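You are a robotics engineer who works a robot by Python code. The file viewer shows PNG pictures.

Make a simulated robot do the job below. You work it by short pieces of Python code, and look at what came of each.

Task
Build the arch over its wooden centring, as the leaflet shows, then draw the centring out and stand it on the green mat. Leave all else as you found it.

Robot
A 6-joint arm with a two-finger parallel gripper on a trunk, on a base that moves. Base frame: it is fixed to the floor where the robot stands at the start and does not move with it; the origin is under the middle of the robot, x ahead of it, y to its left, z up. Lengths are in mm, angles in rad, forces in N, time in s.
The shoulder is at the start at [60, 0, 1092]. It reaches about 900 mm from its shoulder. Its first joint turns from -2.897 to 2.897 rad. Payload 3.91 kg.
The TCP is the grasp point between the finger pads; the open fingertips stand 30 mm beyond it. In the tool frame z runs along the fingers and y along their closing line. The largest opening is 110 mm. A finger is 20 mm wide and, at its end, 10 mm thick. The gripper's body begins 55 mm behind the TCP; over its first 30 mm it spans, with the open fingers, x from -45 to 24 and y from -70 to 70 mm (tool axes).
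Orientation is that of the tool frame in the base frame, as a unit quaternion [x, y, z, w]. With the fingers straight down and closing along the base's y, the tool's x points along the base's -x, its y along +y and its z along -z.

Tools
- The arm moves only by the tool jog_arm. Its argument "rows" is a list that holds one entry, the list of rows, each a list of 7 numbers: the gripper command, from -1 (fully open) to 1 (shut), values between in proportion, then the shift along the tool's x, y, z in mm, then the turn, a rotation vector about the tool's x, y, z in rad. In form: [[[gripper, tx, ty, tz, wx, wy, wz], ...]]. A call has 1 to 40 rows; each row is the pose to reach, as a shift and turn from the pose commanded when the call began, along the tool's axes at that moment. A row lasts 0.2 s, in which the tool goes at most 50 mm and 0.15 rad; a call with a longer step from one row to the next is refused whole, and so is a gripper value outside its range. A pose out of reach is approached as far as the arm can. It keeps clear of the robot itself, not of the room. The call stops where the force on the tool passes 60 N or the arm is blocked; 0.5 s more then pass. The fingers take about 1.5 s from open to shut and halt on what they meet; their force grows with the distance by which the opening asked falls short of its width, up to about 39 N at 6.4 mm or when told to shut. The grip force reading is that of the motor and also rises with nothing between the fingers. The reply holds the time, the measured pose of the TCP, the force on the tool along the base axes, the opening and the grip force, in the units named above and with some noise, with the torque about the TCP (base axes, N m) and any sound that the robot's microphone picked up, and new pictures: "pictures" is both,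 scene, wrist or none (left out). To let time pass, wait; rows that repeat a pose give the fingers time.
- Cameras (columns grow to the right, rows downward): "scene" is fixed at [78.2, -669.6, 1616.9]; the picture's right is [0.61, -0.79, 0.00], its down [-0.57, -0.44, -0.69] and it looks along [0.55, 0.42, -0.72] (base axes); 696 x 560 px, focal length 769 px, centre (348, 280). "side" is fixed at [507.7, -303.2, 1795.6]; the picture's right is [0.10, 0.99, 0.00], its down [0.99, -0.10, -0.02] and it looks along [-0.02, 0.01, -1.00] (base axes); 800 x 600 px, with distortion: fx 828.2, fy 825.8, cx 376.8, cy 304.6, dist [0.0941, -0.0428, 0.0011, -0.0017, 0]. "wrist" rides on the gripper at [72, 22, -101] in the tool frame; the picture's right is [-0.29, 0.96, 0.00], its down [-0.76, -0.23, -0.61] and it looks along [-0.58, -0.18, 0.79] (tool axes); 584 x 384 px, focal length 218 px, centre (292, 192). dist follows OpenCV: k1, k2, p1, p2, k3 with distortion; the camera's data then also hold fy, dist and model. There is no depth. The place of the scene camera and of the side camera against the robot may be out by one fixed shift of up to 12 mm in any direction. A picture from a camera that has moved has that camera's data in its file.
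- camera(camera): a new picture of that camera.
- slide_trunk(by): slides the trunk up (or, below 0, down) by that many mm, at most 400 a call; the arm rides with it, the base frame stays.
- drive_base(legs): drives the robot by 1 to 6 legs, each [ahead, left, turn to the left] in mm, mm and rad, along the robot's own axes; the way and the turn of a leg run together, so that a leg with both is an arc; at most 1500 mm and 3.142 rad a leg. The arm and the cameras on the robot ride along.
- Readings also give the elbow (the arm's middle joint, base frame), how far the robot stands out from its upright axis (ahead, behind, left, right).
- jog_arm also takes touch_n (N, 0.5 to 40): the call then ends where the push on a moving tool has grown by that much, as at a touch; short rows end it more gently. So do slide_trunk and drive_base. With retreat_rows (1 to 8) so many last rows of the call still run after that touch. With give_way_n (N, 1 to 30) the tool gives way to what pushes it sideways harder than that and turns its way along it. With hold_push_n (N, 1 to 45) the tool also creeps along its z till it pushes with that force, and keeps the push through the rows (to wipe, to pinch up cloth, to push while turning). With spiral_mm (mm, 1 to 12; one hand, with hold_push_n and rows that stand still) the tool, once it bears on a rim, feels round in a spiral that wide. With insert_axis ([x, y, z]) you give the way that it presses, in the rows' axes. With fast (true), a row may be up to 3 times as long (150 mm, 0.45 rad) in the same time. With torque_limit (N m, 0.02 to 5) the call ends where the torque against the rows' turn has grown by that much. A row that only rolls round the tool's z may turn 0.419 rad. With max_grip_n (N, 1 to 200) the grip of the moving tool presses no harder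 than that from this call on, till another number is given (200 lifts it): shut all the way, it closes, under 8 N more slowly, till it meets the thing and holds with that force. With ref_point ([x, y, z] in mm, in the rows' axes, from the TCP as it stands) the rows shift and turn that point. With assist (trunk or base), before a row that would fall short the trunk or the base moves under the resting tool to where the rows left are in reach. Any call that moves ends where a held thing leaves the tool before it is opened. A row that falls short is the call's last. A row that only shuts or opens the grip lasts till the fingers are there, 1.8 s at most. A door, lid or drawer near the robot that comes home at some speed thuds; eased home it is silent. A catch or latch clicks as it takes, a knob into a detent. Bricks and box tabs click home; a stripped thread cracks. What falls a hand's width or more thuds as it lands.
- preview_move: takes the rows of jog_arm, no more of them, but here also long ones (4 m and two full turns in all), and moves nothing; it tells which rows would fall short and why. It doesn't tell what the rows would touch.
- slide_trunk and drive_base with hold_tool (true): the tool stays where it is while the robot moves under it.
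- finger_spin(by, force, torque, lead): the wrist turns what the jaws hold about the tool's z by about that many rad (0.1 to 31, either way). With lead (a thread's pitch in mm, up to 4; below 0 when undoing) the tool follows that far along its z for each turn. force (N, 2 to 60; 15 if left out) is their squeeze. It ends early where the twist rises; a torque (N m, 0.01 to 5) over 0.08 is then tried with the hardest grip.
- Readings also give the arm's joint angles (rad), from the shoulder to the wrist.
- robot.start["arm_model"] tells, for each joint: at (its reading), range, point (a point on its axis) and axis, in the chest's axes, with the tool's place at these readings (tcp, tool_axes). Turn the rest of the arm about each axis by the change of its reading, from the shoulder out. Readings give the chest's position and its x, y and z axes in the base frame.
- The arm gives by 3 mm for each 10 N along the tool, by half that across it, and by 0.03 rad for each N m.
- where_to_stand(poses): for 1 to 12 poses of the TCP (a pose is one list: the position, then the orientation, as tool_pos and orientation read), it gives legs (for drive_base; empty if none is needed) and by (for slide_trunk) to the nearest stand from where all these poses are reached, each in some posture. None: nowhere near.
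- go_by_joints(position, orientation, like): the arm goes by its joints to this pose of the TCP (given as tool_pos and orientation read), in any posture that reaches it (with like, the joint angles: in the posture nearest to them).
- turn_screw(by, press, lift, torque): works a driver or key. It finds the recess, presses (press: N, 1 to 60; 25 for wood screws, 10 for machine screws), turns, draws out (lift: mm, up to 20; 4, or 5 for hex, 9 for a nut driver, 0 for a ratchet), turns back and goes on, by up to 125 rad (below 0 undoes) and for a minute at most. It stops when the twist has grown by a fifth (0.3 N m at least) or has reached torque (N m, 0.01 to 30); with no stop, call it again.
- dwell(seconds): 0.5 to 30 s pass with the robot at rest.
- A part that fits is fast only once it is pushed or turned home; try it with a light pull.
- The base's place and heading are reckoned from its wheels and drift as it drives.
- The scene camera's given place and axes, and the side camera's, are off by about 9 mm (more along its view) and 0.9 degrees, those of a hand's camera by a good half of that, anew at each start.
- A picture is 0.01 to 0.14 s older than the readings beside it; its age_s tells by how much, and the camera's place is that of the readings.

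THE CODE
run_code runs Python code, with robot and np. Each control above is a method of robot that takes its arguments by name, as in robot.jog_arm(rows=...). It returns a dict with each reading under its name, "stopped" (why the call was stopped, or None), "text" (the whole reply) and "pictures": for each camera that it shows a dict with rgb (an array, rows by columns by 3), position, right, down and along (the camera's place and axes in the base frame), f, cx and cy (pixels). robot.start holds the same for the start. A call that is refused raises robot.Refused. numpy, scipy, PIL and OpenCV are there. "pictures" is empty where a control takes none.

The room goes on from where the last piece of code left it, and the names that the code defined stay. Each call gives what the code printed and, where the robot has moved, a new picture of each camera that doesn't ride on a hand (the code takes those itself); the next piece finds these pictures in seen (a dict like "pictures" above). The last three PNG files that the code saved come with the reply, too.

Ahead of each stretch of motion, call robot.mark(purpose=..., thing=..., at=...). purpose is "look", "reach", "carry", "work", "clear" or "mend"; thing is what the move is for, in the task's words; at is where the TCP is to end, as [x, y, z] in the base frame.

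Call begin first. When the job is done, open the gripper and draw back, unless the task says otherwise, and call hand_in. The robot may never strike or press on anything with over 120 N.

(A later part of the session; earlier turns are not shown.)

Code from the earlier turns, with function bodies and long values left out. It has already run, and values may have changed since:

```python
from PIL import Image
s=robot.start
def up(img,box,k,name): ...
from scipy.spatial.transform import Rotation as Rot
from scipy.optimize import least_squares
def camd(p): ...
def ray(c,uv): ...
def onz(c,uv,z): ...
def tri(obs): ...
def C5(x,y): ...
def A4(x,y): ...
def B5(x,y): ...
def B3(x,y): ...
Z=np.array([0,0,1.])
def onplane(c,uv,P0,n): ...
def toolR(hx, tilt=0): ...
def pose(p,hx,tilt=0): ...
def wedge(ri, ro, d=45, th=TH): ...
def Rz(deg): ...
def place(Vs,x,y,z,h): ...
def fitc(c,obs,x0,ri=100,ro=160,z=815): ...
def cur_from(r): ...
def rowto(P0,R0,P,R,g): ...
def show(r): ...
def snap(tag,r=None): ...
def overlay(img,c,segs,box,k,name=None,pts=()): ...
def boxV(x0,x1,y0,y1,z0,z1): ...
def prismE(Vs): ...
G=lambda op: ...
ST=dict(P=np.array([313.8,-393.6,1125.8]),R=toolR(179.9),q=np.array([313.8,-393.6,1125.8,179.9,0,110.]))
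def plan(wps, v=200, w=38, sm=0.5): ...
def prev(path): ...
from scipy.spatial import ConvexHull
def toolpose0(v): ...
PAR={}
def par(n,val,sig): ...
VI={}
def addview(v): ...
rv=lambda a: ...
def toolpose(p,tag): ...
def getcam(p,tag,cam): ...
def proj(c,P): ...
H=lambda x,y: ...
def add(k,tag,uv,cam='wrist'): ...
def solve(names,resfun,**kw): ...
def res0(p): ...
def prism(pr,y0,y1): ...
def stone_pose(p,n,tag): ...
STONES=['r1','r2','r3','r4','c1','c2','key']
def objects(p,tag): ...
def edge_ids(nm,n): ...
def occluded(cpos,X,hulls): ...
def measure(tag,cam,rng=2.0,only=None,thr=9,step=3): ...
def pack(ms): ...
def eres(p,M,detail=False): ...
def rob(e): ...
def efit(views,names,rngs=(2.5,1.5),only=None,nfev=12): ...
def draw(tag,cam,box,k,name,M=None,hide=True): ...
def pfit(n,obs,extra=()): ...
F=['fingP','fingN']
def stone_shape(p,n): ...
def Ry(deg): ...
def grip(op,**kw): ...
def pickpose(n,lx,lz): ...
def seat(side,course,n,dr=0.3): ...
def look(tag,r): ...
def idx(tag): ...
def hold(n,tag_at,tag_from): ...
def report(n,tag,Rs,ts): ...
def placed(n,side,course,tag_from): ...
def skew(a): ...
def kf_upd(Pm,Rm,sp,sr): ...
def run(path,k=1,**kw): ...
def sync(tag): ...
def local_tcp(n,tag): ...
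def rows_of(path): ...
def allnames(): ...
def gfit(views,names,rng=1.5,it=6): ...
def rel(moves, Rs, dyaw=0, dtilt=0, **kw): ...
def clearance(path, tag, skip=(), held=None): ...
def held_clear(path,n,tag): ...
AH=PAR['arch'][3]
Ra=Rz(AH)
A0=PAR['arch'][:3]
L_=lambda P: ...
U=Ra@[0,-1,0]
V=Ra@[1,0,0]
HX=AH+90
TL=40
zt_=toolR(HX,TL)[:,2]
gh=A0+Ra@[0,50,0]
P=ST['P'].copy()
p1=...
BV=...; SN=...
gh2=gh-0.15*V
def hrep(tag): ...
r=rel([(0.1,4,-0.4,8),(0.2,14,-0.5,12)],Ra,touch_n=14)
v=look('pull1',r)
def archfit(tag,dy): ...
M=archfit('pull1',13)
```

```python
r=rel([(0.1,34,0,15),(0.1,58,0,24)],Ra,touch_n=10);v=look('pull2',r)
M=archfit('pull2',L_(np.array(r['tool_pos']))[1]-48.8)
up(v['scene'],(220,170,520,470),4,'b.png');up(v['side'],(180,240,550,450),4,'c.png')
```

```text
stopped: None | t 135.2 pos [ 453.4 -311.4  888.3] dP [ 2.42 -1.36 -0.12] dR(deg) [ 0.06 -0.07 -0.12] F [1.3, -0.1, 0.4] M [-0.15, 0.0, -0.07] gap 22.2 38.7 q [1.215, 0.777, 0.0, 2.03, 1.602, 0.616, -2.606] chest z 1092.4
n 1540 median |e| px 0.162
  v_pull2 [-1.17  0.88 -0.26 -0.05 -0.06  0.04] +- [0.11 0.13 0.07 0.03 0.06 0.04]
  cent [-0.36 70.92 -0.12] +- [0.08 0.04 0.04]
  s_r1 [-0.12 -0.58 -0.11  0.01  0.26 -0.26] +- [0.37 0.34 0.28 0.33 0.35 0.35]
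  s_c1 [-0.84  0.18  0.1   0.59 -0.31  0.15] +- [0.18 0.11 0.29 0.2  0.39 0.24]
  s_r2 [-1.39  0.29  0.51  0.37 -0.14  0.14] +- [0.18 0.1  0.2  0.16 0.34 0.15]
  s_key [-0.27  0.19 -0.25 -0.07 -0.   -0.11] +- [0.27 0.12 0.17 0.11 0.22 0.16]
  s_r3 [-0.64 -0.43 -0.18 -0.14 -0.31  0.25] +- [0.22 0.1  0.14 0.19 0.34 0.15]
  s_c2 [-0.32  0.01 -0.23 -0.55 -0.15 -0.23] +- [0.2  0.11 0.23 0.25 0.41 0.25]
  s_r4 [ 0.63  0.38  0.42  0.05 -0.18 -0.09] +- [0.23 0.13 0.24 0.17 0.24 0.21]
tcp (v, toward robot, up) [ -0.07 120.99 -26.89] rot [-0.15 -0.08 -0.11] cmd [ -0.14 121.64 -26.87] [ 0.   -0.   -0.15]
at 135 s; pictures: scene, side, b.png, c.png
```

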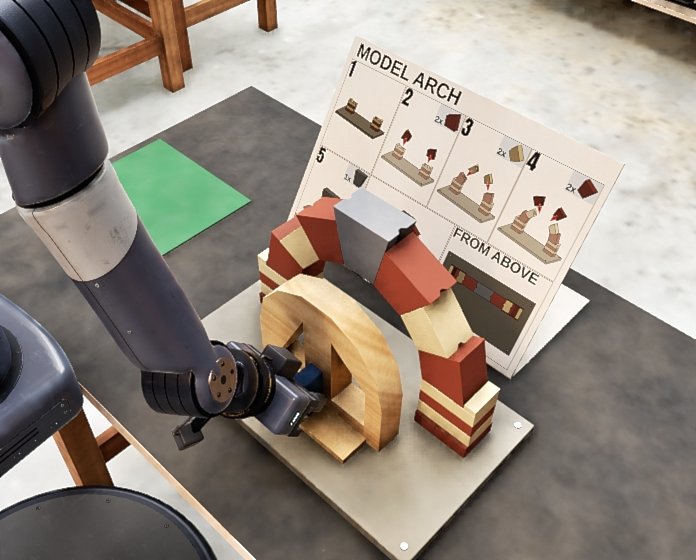

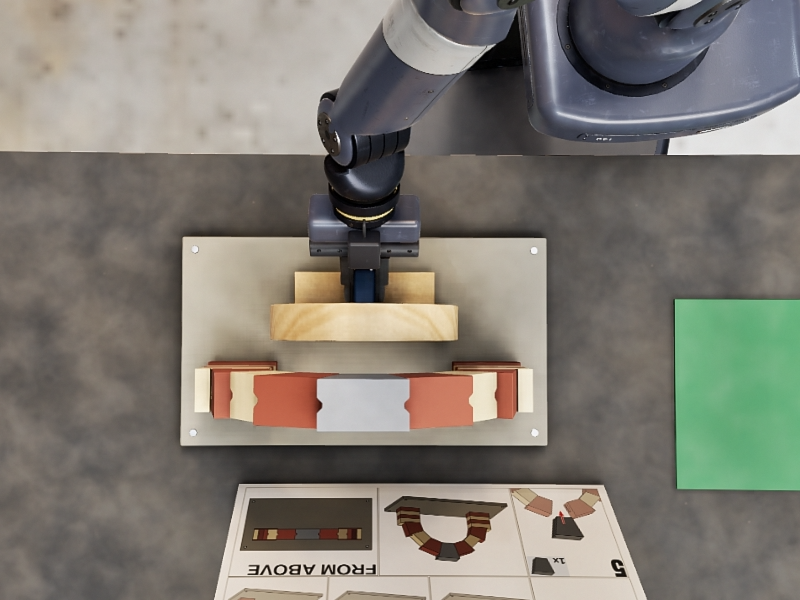

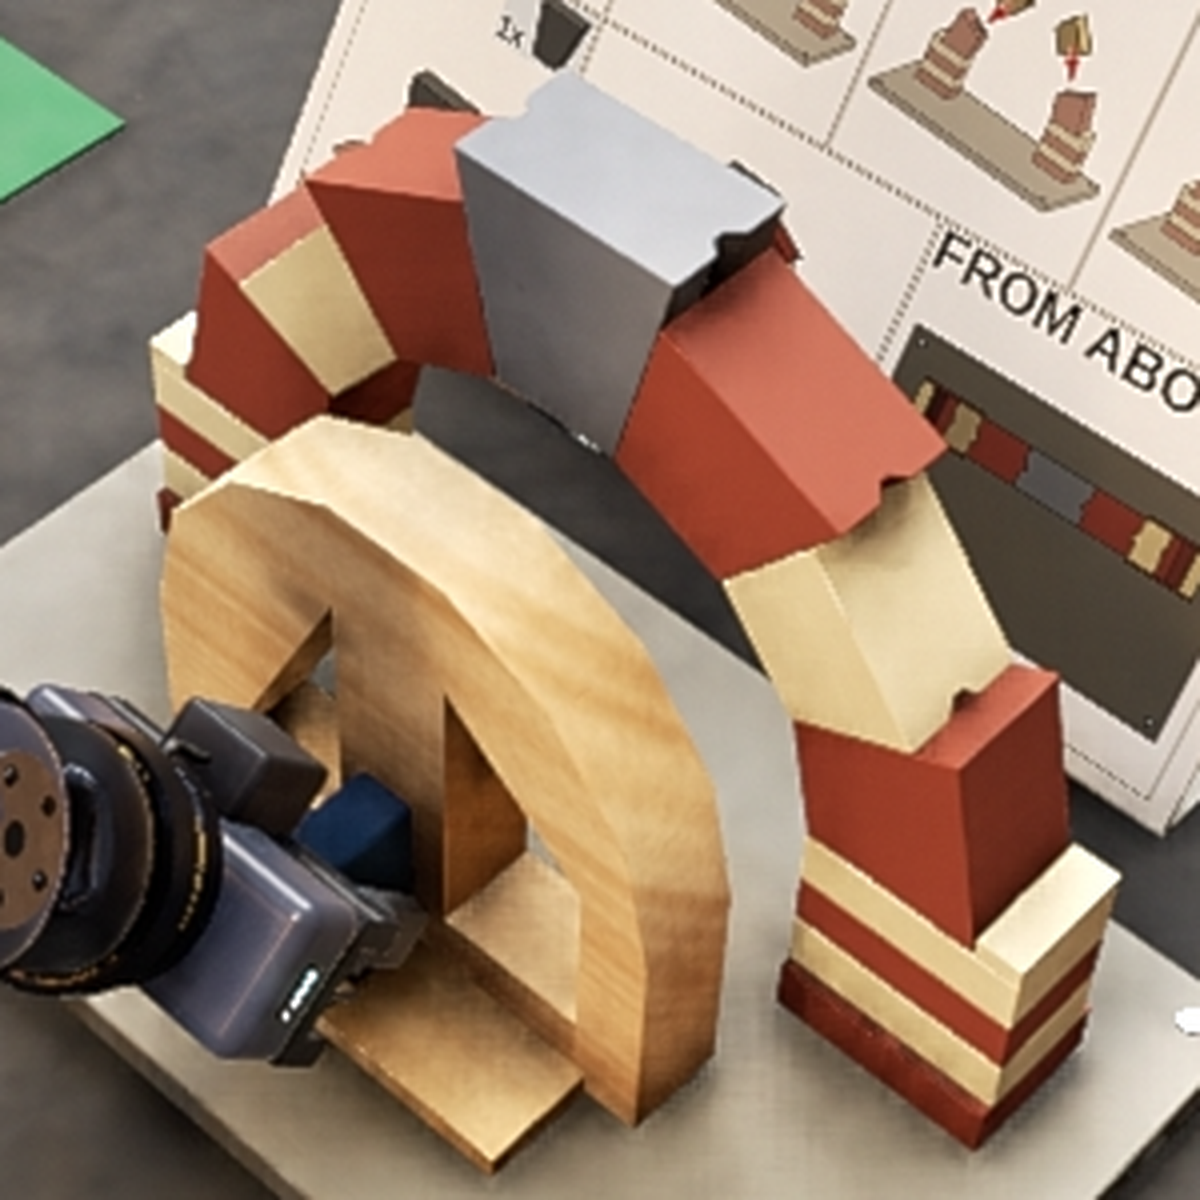

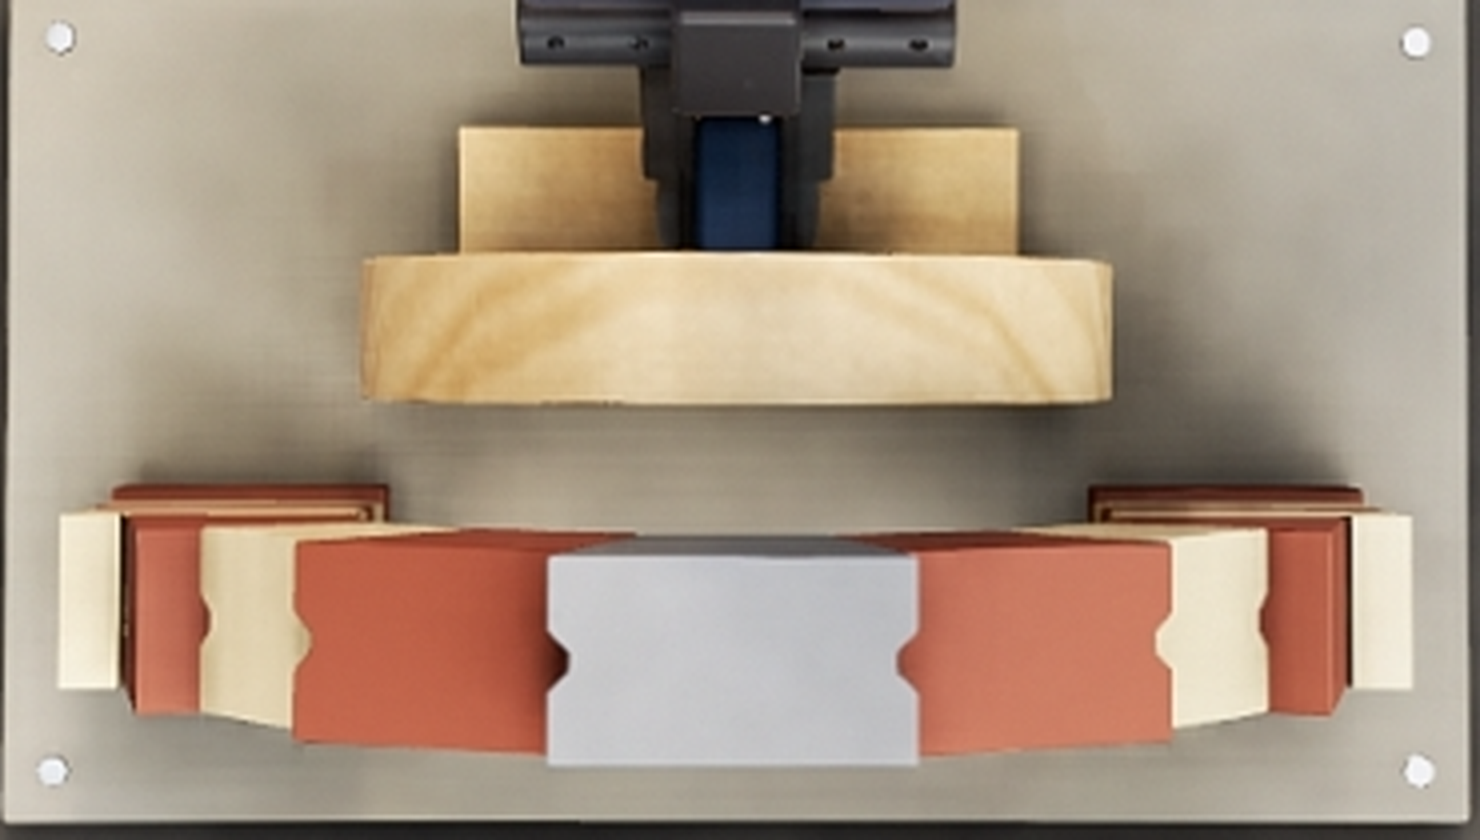

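```python
AM=s['arm_model'];CH=np.array([150.3,0,1092.3])
def fk(q):
    R=np.eye(3);t=np.zeros(3);pts_=[]
    for i in range(7):
        a=np.array(AM['axis'][i]);p0=np.array(AM['point'][i]);pts_.append(R@p0+t+CH)
        if not a.any(): continue
        Ri=Rot.from_rotvec(a/np.linalg.norm(a)*(q[i]-AM['at'][i])).as_matrix();t=t+R@(p0-Ri@p0);R=R@Ri
    return R@np.array(AM['tcp'])+t+CH,R@np.array(AM['tool_axes']).T,pts_
def ikpath(path,q0):
    out=[];q=np.array(q0,float)
    for w_ in path:
        Rt=toolR(w_[3],w_[4])
        def f(x):
            P,R,_=fk(x);return np.concatenate([P-w_[:3],200*Rot.from_matrix(R@Rt.T).as_rotvec(),[x[2]]])
        q=least_squares(f,q).x;out.append(q)
    return np.array(out)
sync('pull2')
P=ST['P'].copy();O=objects(PAR,'pull2');Pt,Rt=toolpose(PAR,'pull2')
CX=np.vstack([a+np.linspace(0,1,14)[:,None]*(b-a) for n in('cent','foot') for a,b in prismE(O[n])]);CX=(CX-Pt)@Rt
hgt=Pt[2]-PAR['plate'][3];print('tcp above base',hgt)
def wp(cx,cy,dz,th,v=None):
    d=Rz(th)@U;o=(cx-50*d[0],cy-50*d[1],P[2]+dz,HX+th,TL,0);return o+((v,) if v else ())
c0=P+50*U;m=PAR['mat'];cm_=np.array([m[0],m[1],0])+12*V;dzm=PAR['zt'][0]+2-PAR['plate'][3]
p2=plan([wp(c0[0]-10,c0[1]+1,35,0,90),wp(450,-235,80,42),wp(490,-100,90,55),wp(570,45,75,68),wp(cm_[0],cm_[1],dzm+50,90),wp(cm_[0],cm_[1],dzm+12,90,80)],v=160,w=32)
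obs={n:ConvexHull(W_).equations for n,W_ in O.items() if n in STONES+['pierL','lipL','pierR','lipR','_pbL','_pcL','_pbR','_leaf','plate']}
obs['chest']=ConvexHull(boxV(50,332,-110,110,830,940)).equations;obs['shoulder']=ConvexHull(boxV(110,300,-95,95,940,1180)).equations
HP=np.vstack([np.vstack([a+np.linspace(0,1,8)[:,None]*(b-a) for a,b in prismE(boxV(*b_))]) for b_ in ((-24,24,-62,62,-105,-55),(-45,45,-45,45,-250,-105),(55,98,2,44,-135,-90))])
Q=ikpath(p2,r['joint angles'])
for w_,q in zip(p2,Q):
    R=toolR(w_[3],w_[4]);o=[]
    for X in (CX,HP):
        Xw=X@R.T+w_[:3];o.append(sorted((round(float((Xw@eq[:,:3].T+eq[:,3]).max(1).min())),n) for n,eq in obs.items())[:2])
    print(w_[:4].round(),o,q)
prev(p2)
```

```text
sync [ 0.66  0.01 -0.02] [ 0.06 -0.15  0.04] left [ 0.12  0.   -0.  ]
tcp above base 54.26313702812388
[ 451. -310.  892.  174.] [[(3, 'plate'), (29, '_pcL')], [(76, 'plate'), (113, '_pcL')]] [ 1.22  0.77 -0.    2.03  1.59  0.61 -2.59]
[ 448. -310.  902.  174.] [[(13, 'plate'), (31, '_pcL')], [(81, 'plate'), (116, '_pcL')]] [ 1.23  0.73  0.    2.04  1.54  0.62 -2.55]
[ 443. -308.  916.  175.] [[(27, 'plate'), (37, '_pbR')], [(92, 'plate'), (121, '_pcL')]] [ 1.24  0.69 -0.    2.04  1.45  0.63 -2.48]
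[ 438. -304.  927.  179.] [[(36, 'r3'), (37, '_pbR')], [(99, 'plate'), (124, '_pbR')]] [ 1.26  0.65  0.    2.04  1.34  0.67 -2.42]
[ 434. -298.  935.  184.] [[(32, 'r3'), (33, '_pbR')], [(106, 'plate'), (123, '_pbR')]] [ 1.28  0.64 -0.    2.02  1.21  0.74 -2.4 ]
[ 429. -291.  941.  191.] [[(29, 'r3'), (30, 'c2')], [(113, 'plate'), (121, 'r3')]] [ 1.3   0.63  0.    2.    1.1   0.8  -2.39]
[ 424. -285.  948.  197.] [[(26, 'r3'), (28, 'c2')], [(120, '_pbR'), (120, 'chest')]] [ 1.31  0.61  0.    1.98  0.99  0.87 -2.39]
[ 419. -278.  955.  203.] [[(26, 'key'), (26, 'r3')], [(118, 'chest'), (118, 'r3')]] [ 1.31  0.61 -0.    1.95  0.91  0.94 -2.4 ]
[ 415. -271.  961.  209.] [[(26, 'key'), (26, 'r3')], [(115, 'chest'), (117, 'key')]] [ 1.31  0.6   0.    1.93  0.83  1.01 -2.42]
[ 415. -258.  967.  215.] [[(24, 'key'), (24, 'r2')], [(107, 'chest'), (113, 'key')]] [ 1.29  0.58 -0.    1.94  0.78  1.05 -2.45]
[ 420. -236.  971.  219.] [[(18, 'r2'), (19, 'c1')], [(88, 'chest'), (103, 'shoulder')]] [ 1.25  0.55  0.    1.97  0.77  1.06 -2.46]
[ 431. -207.  973.  222.] [[(10, 'c1'), (10, 'r1')], [(76, 'chest'), (77, 'shoulder')]] [ 1.18  0.52  0.    2.02  0.78  1.04 -2.47]
[ 442. -178.  975.  225.] [[(1, 'c1'), (2, 'r1')], [(62, 'chest'), (70, 'shoulder')]] [ 1.1   0.49  0.    2.07  0.8   1.02 -2.47]
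[ 454. -149.  977.  228.] [[(-5, 'r1'), (4, 'lipL')], [(63, 'chest'), (63, 'shoulder')]] [ 1.01  0.46  0.    2.11  0.83  0.99 -2.47]
[ 468. -122.  976.  231.] [[(-1, 'lipL'), (2, 'r1')], [(59, 'c1'), (59, 'r2')]] [ 0.91  0.45  0.    2.13  0.87  0.96 -2.46]
[485. -95. 974. 233.] [[(13, 'lipL'), (13, 'pierL')], [(44, 'r1'), (49, 'r2')]] [ 0.8   0.45 -0.    2.15  0.92  0.92 -2.44]
[502. -69. 971. 236.] [[(24, '_pbL'), (24, 'lipL')], [(41, 'r1'), (45, 'c1')]] [ 0.69  0.46  0.    2.15  0.97  0.89 -2.43]
[519. -43. 968. 238.] [[(55, '_pbL'), (55, 'lipL')], [(40, 'r1'), (59, 'r2')]] [ 0.58  0.47 -0.    2.14  1.02  0.86 -2.41]
[535. -17. 965. 241.] [[(76, 'plate'), (83, '_pcL')], [(50, 'r1'), (55, 'r2')]] [ 0.47  0.5  -0.    2.11  1.06  0.83 -2.38]
[553.   9. 960. 244.] [[(83, 'plate'), (85, '_leaf')], [(53, 'r2'), (54, 'r1')]] [ 0.37  0.53 -0.    2.07  1.08  0.81 -2.37]
[570.  34. 953. 248.] [[(80, '_leaf'), (116, 'plate')], [(54, 'lipL'), (54, 'pierL')]] [ 0.28  0.58 -0.    2.01  1.08  0.81 -2.35]
[588.  59. 945. 253.] [[(86, '_leaf'), (148, 'plate')], [(55, 'lipL'), (59, 'pierL')]] [ 0.2   0.64  0.    1.94  1.07  0.82 -2.34]
[605.  83. 937. 258.] [[(113, '_leaf'), (181, 'plate')], [(71, 'lipL'), (71, 'pierL')]] [ 0.12  0.7  -0.    1.86  1.04  0.84 -2.31]
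[619. 103. 927. 262.] [[(139, '_leaf'), (193, 'chest')], [(91, '_pbL'), (91, 'lipL')]] [ 0.07  0.75 -0.    1.79  1.02  0.85 -2.3 ]
[626. 114. 915. 264.] [[(153, '_leaf'), (198, 'chest')], [(93, 'plate'), (97, 'r2')]] [ 0.04  0.8   0.    1.75  1.02  0.85 -2.31]
[628. 116. 900. 264.] [[(155, '_leaf'), (199, 'chest')], [(87, 'plate'), (98, '_leaf')]] [ 0.04  0.84 -0.    1.74  1.04  0.84 -2.34]
[628. 116. 891. 264.] [[(155, '_leaf'), (199, 'chest')], [(83, 'plate'), (96, '_leaf')]] [ 0.04  0.86  0.    1.74  1.06  0.83 -2.37]
[628. 116. 888. 264.] [[(155, '_leaf'), (199, 'chest')], [(83, 'plate'), (94, '_leaf')]] [ 0.04  0.87 -0.    1.74  1.07  0.82 -2.38]
28 rows: every row is in reach
at 135 s; pictures: scene, side
```

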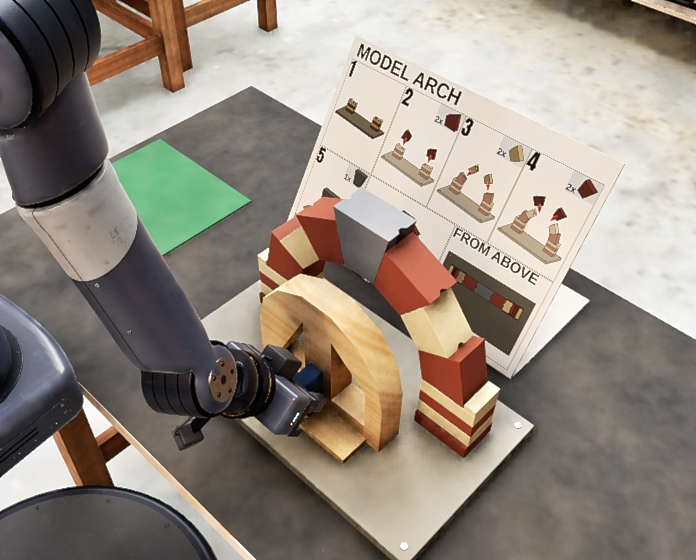

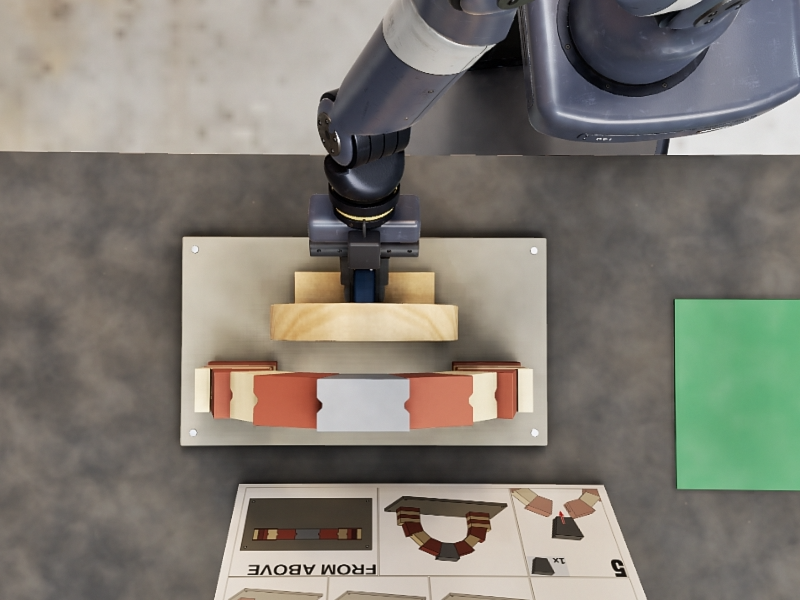

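```python
def mk(x): return plan([wp(c0[0]-22,c0[1]+2,35,0,90),wp(x[0],-240,x[1],x[2]),wp(x[3],-90,x[4],x[5]),wp(x[6],40,x[7],x[8]),wp(cm_[0],cm_[1],dzm+50,90),wp(cm_[0],cm_[1],dzm+12,90,80)],v=160,w=32)
def clr(p):
    out=[]
    for w_ in p:
        Xw=np.vstack([CX,HP])@toolR(w_[3],w_[4]).T+w_[:3];out.append(min((float((Xw@eq[:,:3].T+eq[:,3]).max(1).min()),n) for n,eq in obs.items() if n!='plate'))
    return out
for x in ([448,100,22, 465,130,38, 525,110,55],[445,120,25, 470,150,42, 530,120,58],[450,100,18, 470,140,35, 520,110,52]):
    p=mk(x);c=clr(p);Q=ikpath(p,r['joint angles'])
    print(x,[(round(a),b) for a,b in c],'\n q min',Q.min(0),'max',Q.max(0),'max step',np.abs(np.diff(Q,axis=0)).max(0));prev(p)
```

```text
[448, 100, 22, 465, 130, 38, 525, 110, 55] [(29, '_pcL'), (35, '_pcL'), (45, '_pcL'), (50, 'r3'), (52, 'r3'), (52, 'r3'), (52, 'r3'), (44, 'chest'), (39, 'chest'), (40, 'r2'), (26, 'shoulder'), (23, 'shoulder'), (23, 'shoulder'), (21, 'shoulder'), (22, 'shoulder'), (29, 'shoulder'), (59, 'shoulder'), (78, 'r1'), (77, 'lipL'), (66, 'lipL'), (79, 'lipL'), (94, '_pbL'), (97, 'r2'), (98, '_leaf'), (96, '_leaf'), (94, '_leaf')] 
 q min [ 0.04  0.16 -0.    1.74  0.9   0.62 -2.59] max [ 1.34  0.87  0.    2.34  1.59  0.96 -2.26] max step [0.14 0.09 0.   0.11 0.15 0.08 0.06]
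26 rows: every row is in reach
[445, 120, 25, 470, 150, 42, 530, 120, 58] [(30, '_pcL'), (35, '_pcL'), (45, '_pcL'), (50, 'r3'), (51, 'r3'), (51, 'r3'), (51, 'r3'), (48, 'r3'), (36, 'chest'), (35, 'r2'), (28, 'r2'), (20, 'r1'), (29, 'r1'), (32, 'shoulder'), (33, 'shoulder'), (39, 'shoulder'), (65, 'shoulder'), (76, 'r1'), (74, 'pierL'), (67, 'lipL'), (76, 'lipL'), (93, '_pbL'), (98, 'r2'), (98, '_leaf'), (96, '_leaf'), (94, '_leaf')] 
 q min [ 0.04  0.13 -0.    1.74  0.83  0.62 -2.59] max [ 1.35  0.87  0.    2.29  1.59  1.04 -2.2 ] max step [0.14 0.09 0.   0.1  0.16 0.1  0.07]
26 rows: every row is in reach
[450, 100, 18, 470, 140, 35, 520, 110, 52] [(30, '_pcL'), (35, '_pcL'), (45, '_pcL'), (52, 'r3'), (55, 'r3'), (56, 'r3'), (47, 'chest'), (46, 'chest'), (42, 'shoulder'), (25, 'shoulder'), (24, 'shoulder'), (19, 'shoulder'), (14, 'shoulder'), (12, 'shoulder'), (18, 'shoulder'), (46, 'shoulder'), (73, 'chest'), (79, 'r1'), (67, 'lipL'), (78, 'lipL'), (94, '_pbL'), (98, 'r2'), (98, '_leaf'), (96, '_leaf'), (94, '_leaf')] 
 q min [ 0.04  0.11 -0.    1.74  0.92  0.62 -2.59] max [ 1.33  0.87  0.    2.37  1.59  0.94 -2.21] max step [0.14 0.1  0.   0.11 0.15 0.08 0.07]
25 rows: every row is in reach
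at 135 s; pictures: scene, side
```

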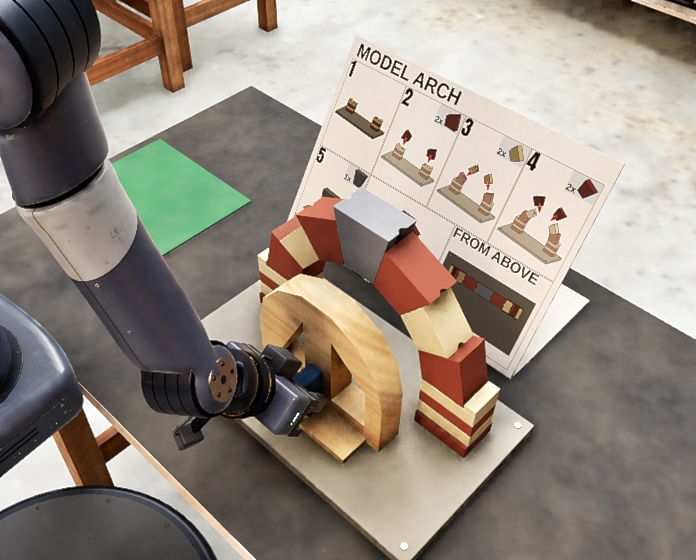

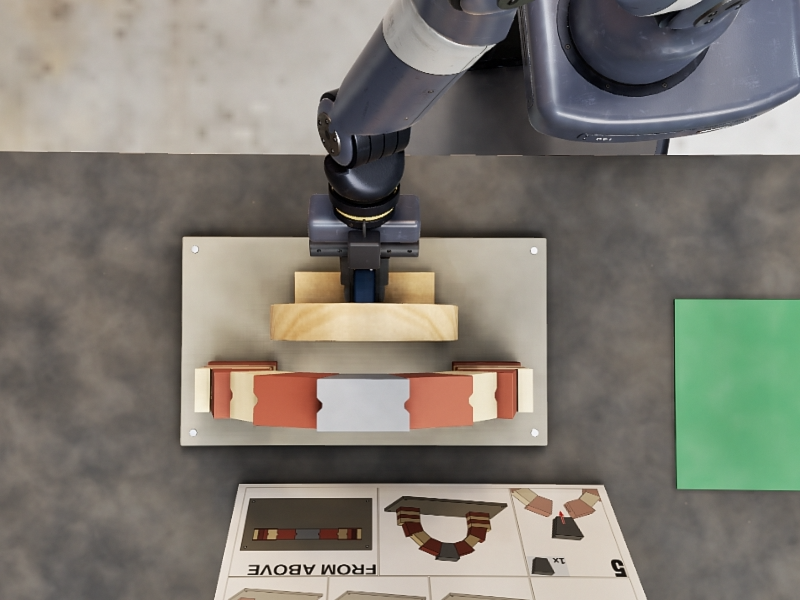

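```python
an=np.linspace(0,2*np.pi,16,endpoint=False)
obs['shoulder']=np.unique(ConvexHull(np.array([[210+90*np.cos(a),90*np.sin(a),z] for a in an for z in(930,1250)])).equations.round(6),axis=0)
rng_=np.random.default_rng(0);x=np.array([445,140,25, 475,190,42, 545,130,60.])
def score(x):
    c=clr(mk(x));return min(min(a for a,b in c[3:]),55)-0.03*(x[1]+x[4]+x[7])/3
b=score(x);print(b)
for i in range(250):
    y=x+rng_.normal(size=9)*[6,12,3,6,12,3,6,8,2]*(1 if i<150 else .5);y[[1,4,7]]=np.minimum(y[[1,4,7]],215);sc_=score(y)
    if sc_>b: x,b=y,sc_
p2=mk(x);Q=ikpath(p2,r['joint angles'])
print(x,[(round(a),n) for a,n in clr(p2)],'\n q min',Q.min(0),'max',Q.max(0),'max step',np.abs(np.diff(Q,axis=0)).max(0));print(p2[::2,:4].round());prev(p2)
```

```text
19.663398557282342
[407.53 182.46  25.03 425.34 215.    45.87 524.43 181.41  62.34] [(29, '_pcL'), (35, '_pcL'), (45, '_pcL'), (54, 'r3'), (60, 'r3'), (67, 'r3'), (71, 'chest'), (52, 'chest'), (68, 'chest'), (82, 'chest'), (77, 'key'), (67, 'shoulder'), (58, 'shoulder'), (52, 'shoulder'), (52, 'r1'), (63, 'shoulder'), (71, 'shoulder'), (81, 'chest'), (90, 'lipL'), (95, 'r1'), (93, 'r1'), (82, 'r2'), (78, 'lipL'), (78, 'lipL'), (82, 'lipL'), (95, '_pbL'), (98, 'r2'), (98, '_leaf'), (96, '_leaf'), (94, '_leaf')] 
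 q min [ 0.04 -0.07 -0.    1.74  0.67  0.62 -2.59] max [ 1.46  0.87  0.    2.21  1.59  1.35 -2.  ] max step [0.15 0.1  0.   0.08 0.16 0.12 0.09]
[[ 450. -310.  891.  174.]
 [ 435. -308.  915.  174.]
 [ 412. -295.  960.  180.]
 [ 387. -276. 1014.  189.]
 [ 367. -252. 1062.  199.]
 [ 371. -201. 1084.  208.]
 [ 384. -142. 1098.  217.]
 [ 415.  -92. 1095.  224.]
 [ 456.  -47. 1082.  230.]
 [ 496.   -4. 1065.  237.]
 [ 533.   31. 1030.  244.]
 [ 569.   63.  991.  252.]
 [ 605.   95.  951.  259.]
 [ 627.  114.  915.  264.]
 [ 628.  116.  891.  264.]]
30 rows: every row is in reach
at 135 s; pictures: scene, side
```

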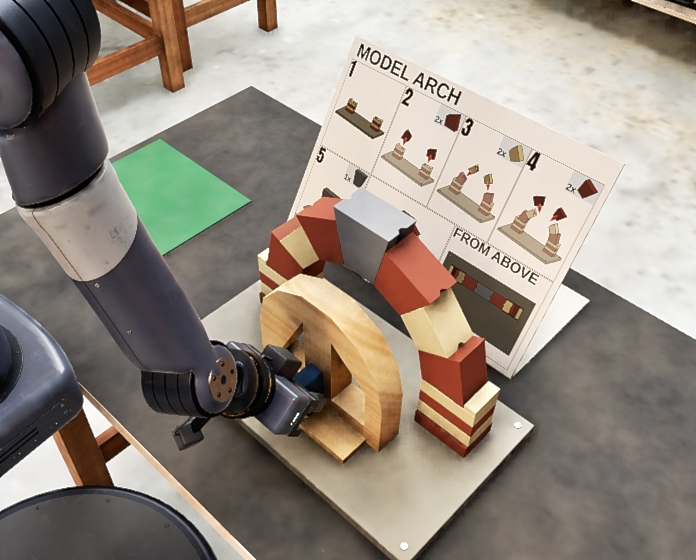

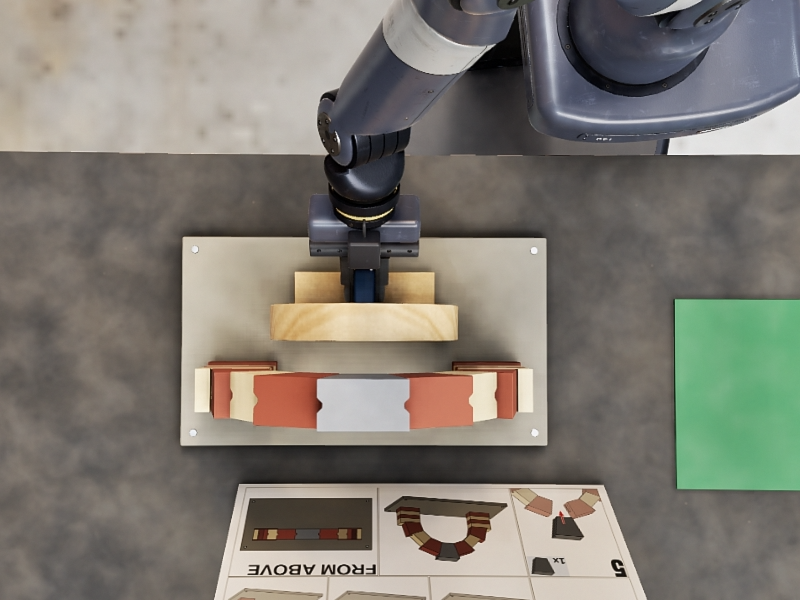

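```python
gm=np.array(wp(cm_[0],cm_[1],dzm,90)[:3])
robot.mark(purpose='carry',thing='centring',at=list(gm))
r=run(plan([wp(c0[0]-18,c0[1]+2,8,0,50)],sm=0.3));v=look('lift',r)
a=VI['pull2']['wrist'];b=v['wrist']
Image.fromarray(np.vstack([a[:280],b[:280]])).resize((1168,1120),Image.LANCZOS).save('a.png')
```

```text
stopped: None | t 136.5 pos [ 435.2 -309.1  896.5] dP [ 1.68 -1.06  0.1 ] dR(deg) [-0.01  0.19 -0.05] F [-0.3, 0.1, -4.8] M [0.03, 0.18, 0.0] gap 22.2 39.0 q [1.267, 0.742, 0.0, 2.058, 1.538, 0.628, -2.59] chest z 1092.3
at 136 s; pictures: scene, side, a.png
```

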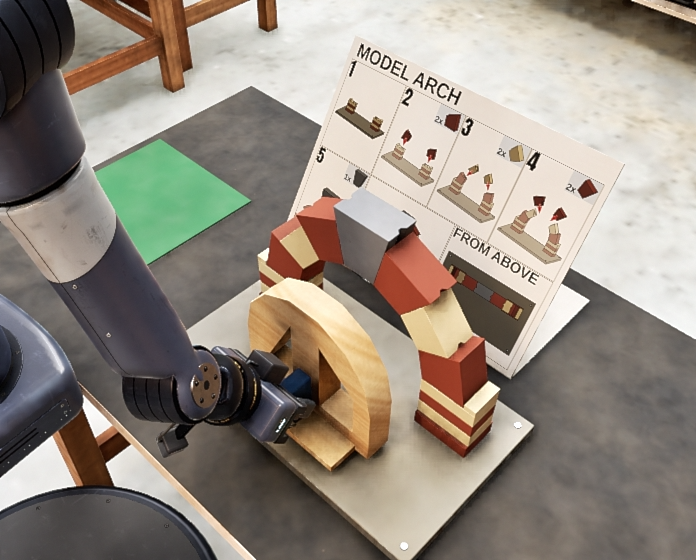

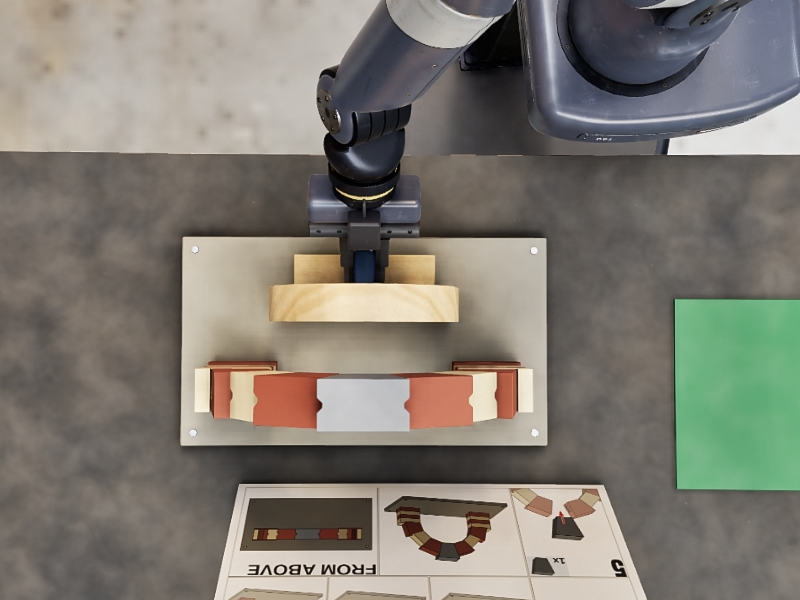

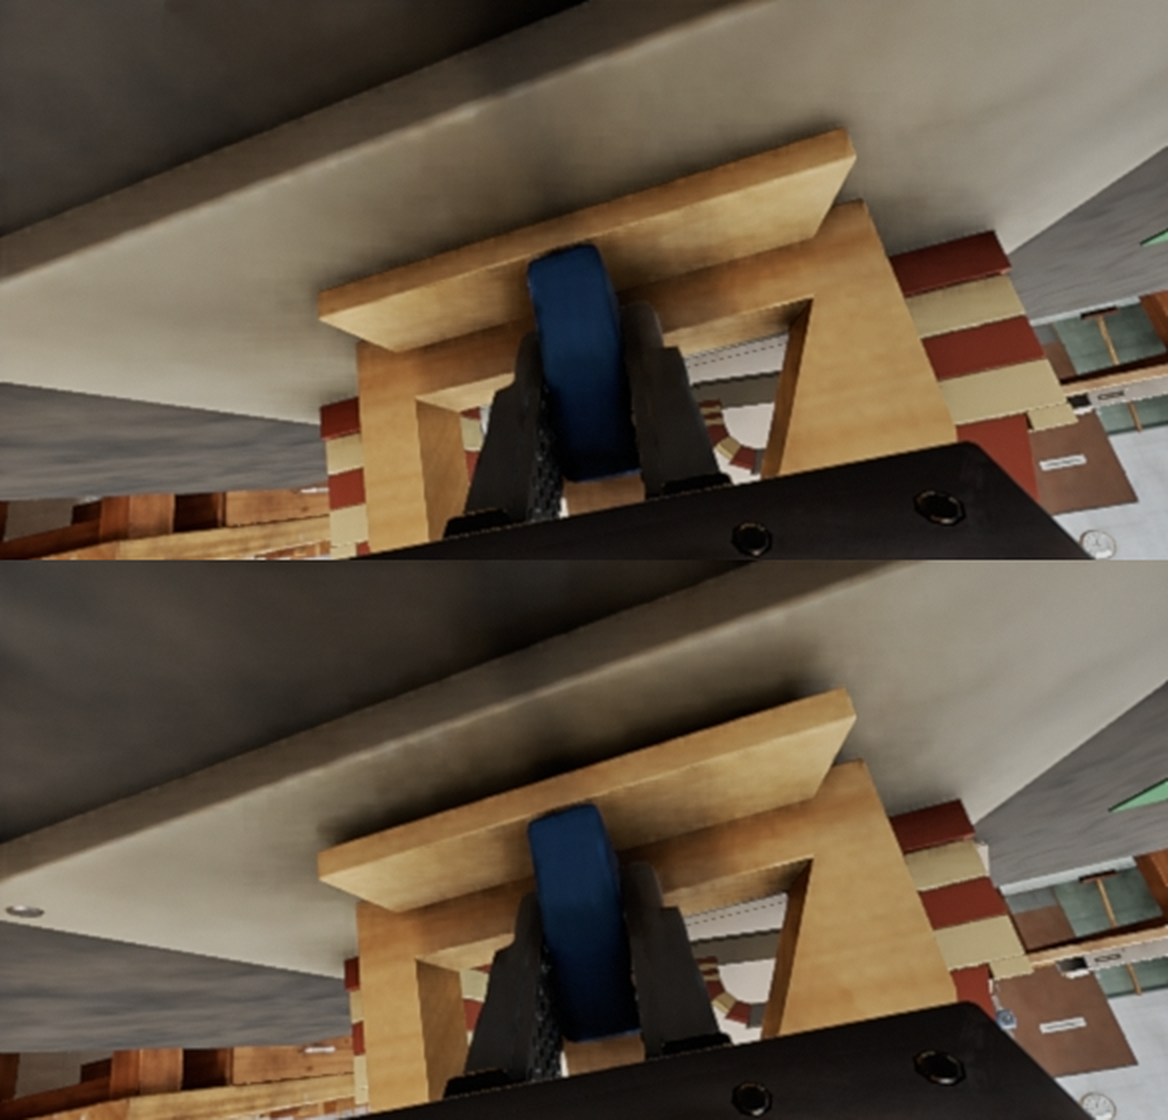

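```python
p2=plan([wp(c0[0]-28,c0[1]+4,38,0,90),wp(x[0],-240,x[1],x[2]),wp(x[3],-90,x[4],x[5]),wp(x[6],40,x[7],x[8]),wp(cm_[0],cm_[1],dzm+50,90),wp(cm_[0],cm_[1],dzm+12,90,70)],v=140,w=30,sm=0.6)
c=clr(p2);print(min(c))
if 'every row' in prev(p2) and min(c)[0]>40:
    r=run(p2);v=look('hov_mat',r)
    Pt,Rt=toolpose(PAR,'hov_mat');cc=L_(Pt+50*V)
    Xw=CX@Rt.T+Pt;l=(Xw-[m[0],m[1],PAR['zt'][0]])@Ra;print('extent about mat centre',l.min(0),l.max(0),m)
    up(v['wrist'],(0,0,584,384),2,'a.png')
    overlay(v['scene'],getcam(PAR,'hov_mat','scene'),[],(20,20,300,300),4,'b.png',proj(getcam(PAR,'hov_mat','scene'),Xw))
```

```text
(46.61787699084027, '_pcL')
33 rows: every row is in reach
stopped: None | t 144.1 pos [627.4 117.3 890.4] dP [-0.31  1.77  2.29] dR(deg) [-0.02 -0.35  0.03] F [-0.1, -0.3, -3.6] M [-0.18, -0.02, 0.02] gap 22.2 39.2 q [0.038, 0.862, 0.0, 1.747, 1.072, 0.819, -2.386] chest z 1091.2
extent about mat centre [ -44.99 -100.37   15.3 ] [ 31.31 100.73 193.2 ] [631.64 153.32 109.39 119.75]
at 144 s; pictures: scene, side, a.png, b.png
```

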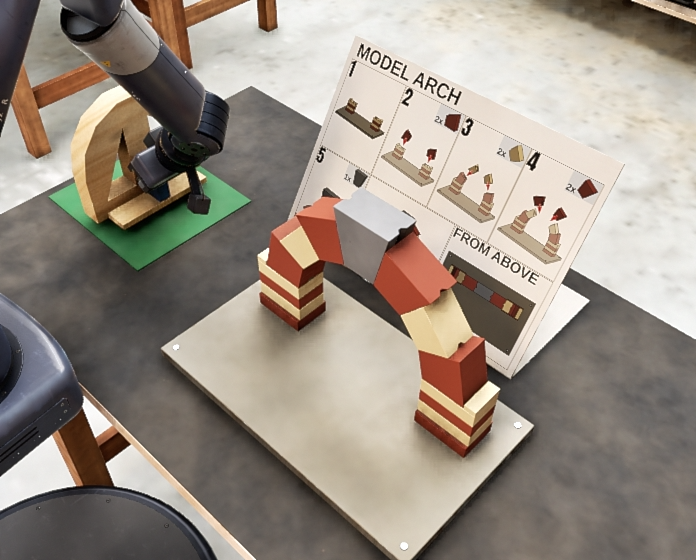

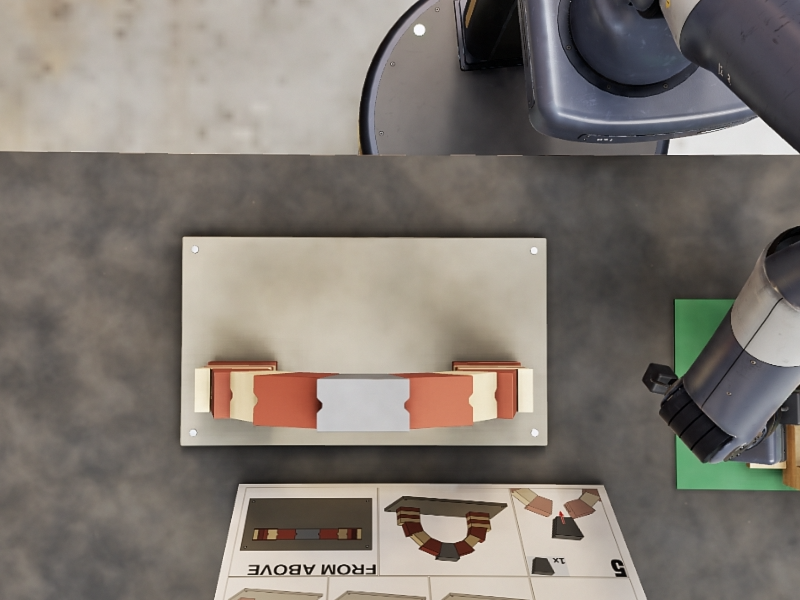

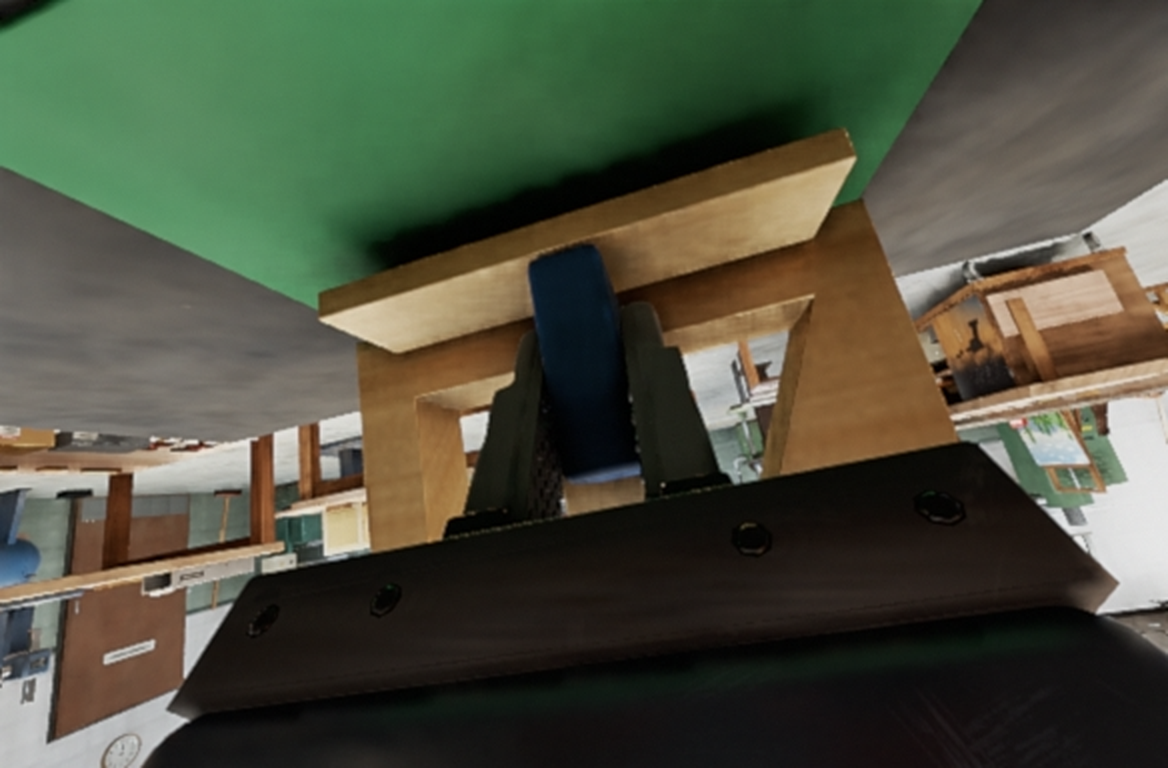

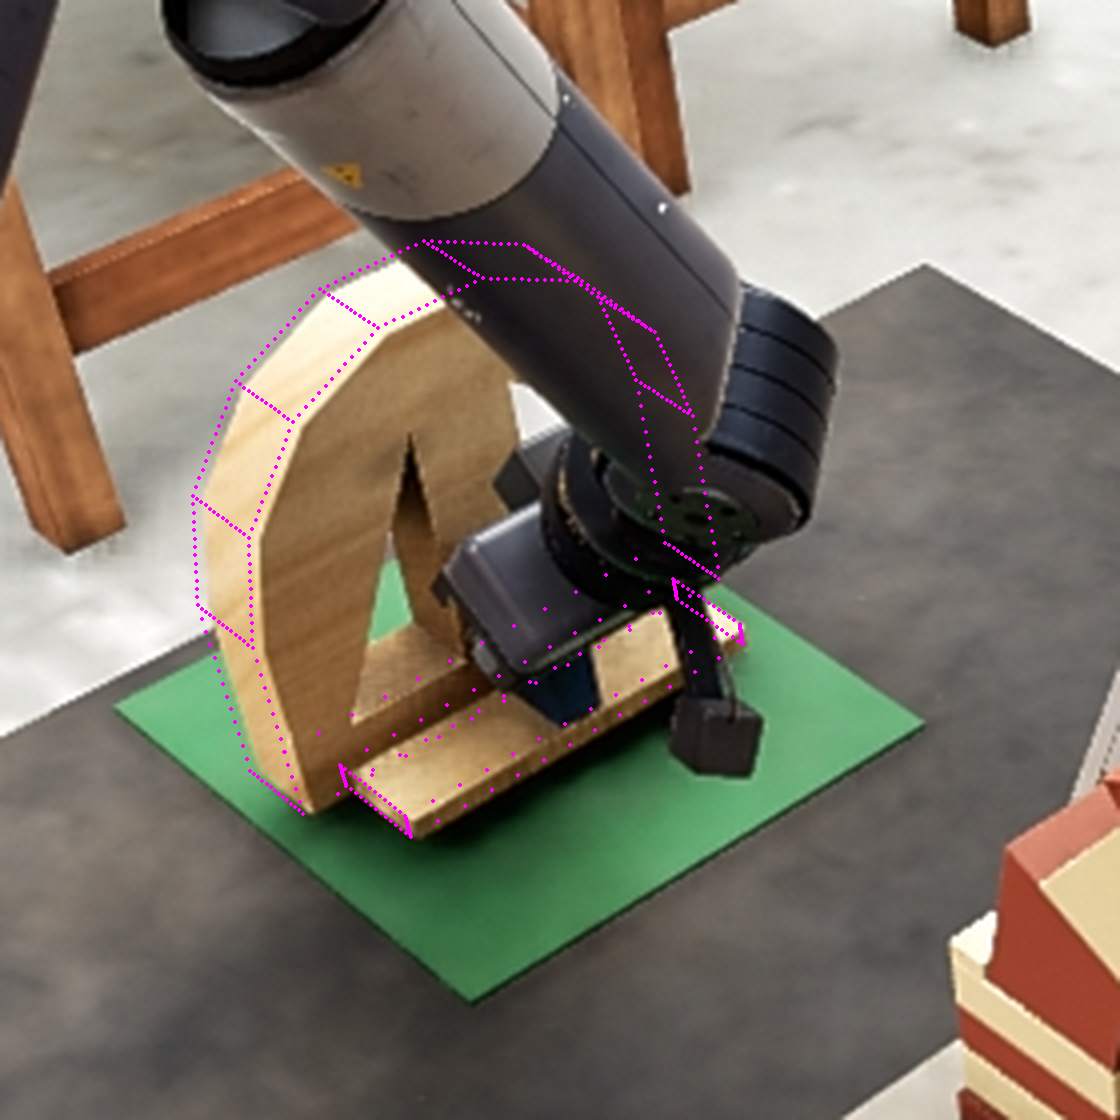

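```python
r=rel([(0,0.5,-9,22),(0,0.5,-16,9)],Ra,touch_n=7)
```

```text
stopped: stopped in row 7: the force on the tool changed by as much as was asked; the commanded pose now lies on the row's line, as far along as the tool got | t 146.2 pos [629.1 115.1 875.3] dP [ 2.13 -1.7   1.53] dR(deg) [-0.04 -0.14 -0.08] F [0.6, -0.3, -3.2] M [-0.12, 0.1, 0.03] gap 22.2 39.1 q [0.04, 0.899, 0.0, 1.738, 1.093, 0.81, -2.417] chest z 1091.1
    ["stopped in row 7: the force on the tool changed by as much as was asked; the commanded pose now lies on the row's line, as far along as the tool got"]
at 146 s; pictures: scene, side
```

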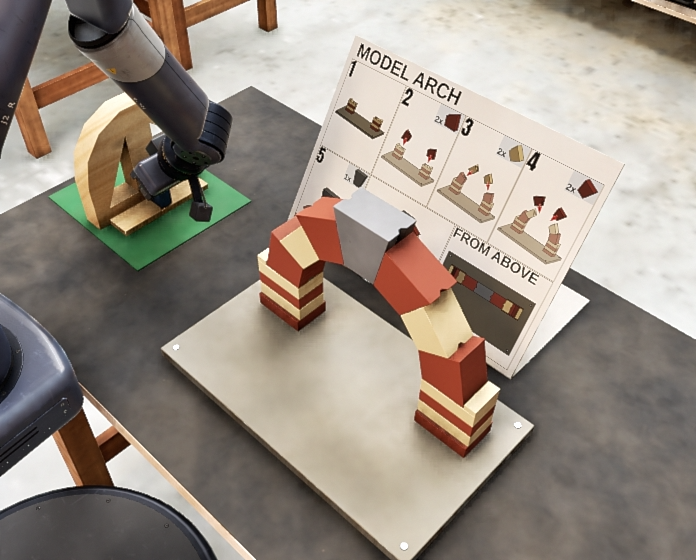

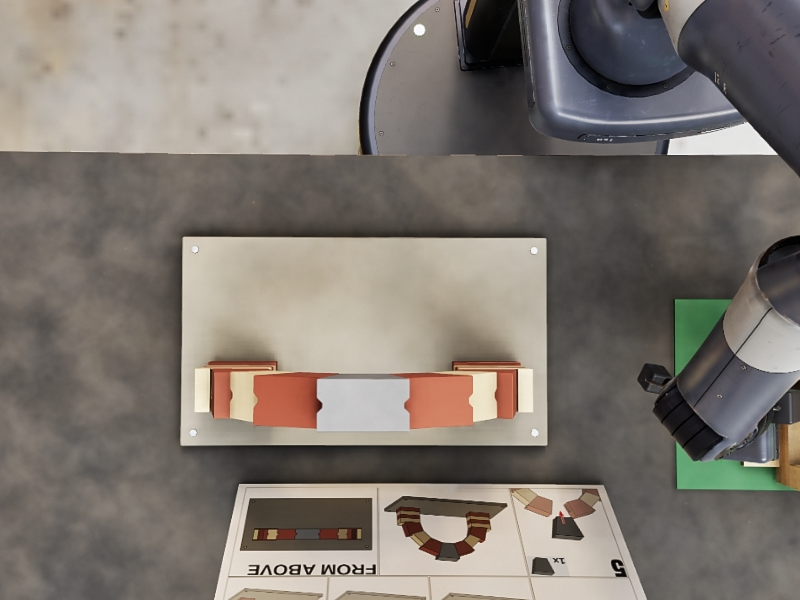

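```python
P=ST['P'].copy();zz=toolR(HX+90,TL)[:,2];end=np.array([570,35,1090.])
robot.mark(purpose='clear',thing='centring',at=list(end))
r=grip(50)
p3=plan([(*(P-70*zz),HX+90,TL,60,110),(*end,HX+90,15,110)],v=170)
print(min(min((float(((HP@toolR(w_[3],w_[4]).T+w_[:3])@eq[:,:3].T+eq[:,3]).max(1).min()),n) for n,eq in obs.items()) for w_ in p3))
if 'every row' in prev(p3):
    r=run(p3);v=look('end',r)
    cc=L_(P+50*V);par('cent',[cc[0],cc[1],90],[3,3,2])
    M=efit([('end','scene',STONES),('end','side',STONES)],SN,rngs=(3,2,1.5))
    up(v['scene'],(30,60,560,480),3,'a.png');up(v['wrist'],(0,0,584,384),2,'b.png');up(v['side'],(180,320,550,450),4,'c.png')
```

```text
grip: None [628.2, 116.1, 875.0] F [-0.1, -0.5, 0.5] M [-0.01, 0.03, 0.0] gap 49.9 0.1
(65.66483678128593, 'lipL')
11 rows: every row is in reach
stopped: None | t 150.2 pos [ 568.3   34.6 1089.8] dP [-1.7 -0.4 -0.2] dR(deg) [ 0.04 -0.29  0.01] F [-0.3, -0.4, 0.2] M [-0.02, 0.01, 0.01] gap 108.0 0.0 q [0.049, 0.239, 0.0, 1.752, 0.29, 1.148, -1.635] chest z 1091.5
n 768 median |e| px 0.152
  s_r1 [-0.17 -0.44  0.26  0.02  0.22 -0.24] +- [0.35 0.19 0.34 0.2  0.33 0.29]
  s_c1 [-0.9   0.21  0.05  0.68 -0.16  0.25] +- [0.18 0.11 0.3  0.21 0.4  0.25]
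  s_r2 [-1.35  0.3   0.55  0.37 -0.23  0.21] +- [0.18 0.1  0.2  0.15 0.34 0.14]
  s_key [-0.26  0.2  -0.28 -0.07 -0.01 -0.15] +- [0.28 0.12 0.17 0.11 0.22 0.16]
  s_r3 [-0.6  -0.42 -0.15 -0.07 -0.28  0.25] +- [0.23 0.1  0.14 0.19 0.34 0.15]
  s_c2 [-0.29 -0.02 -0.2  -0.64 -0.23 -0.04] +- [0.2  0.12 0.24 0.27 0.41 0.28]
  s_r4 [ 0.39  0.4   0.46  0.06  0.03 -0.05] +- [0.23 0.13 0.24 0.16 0.24 0.21]
at 150 s; pictures: scene, side, a.png, b.png, c.png
```

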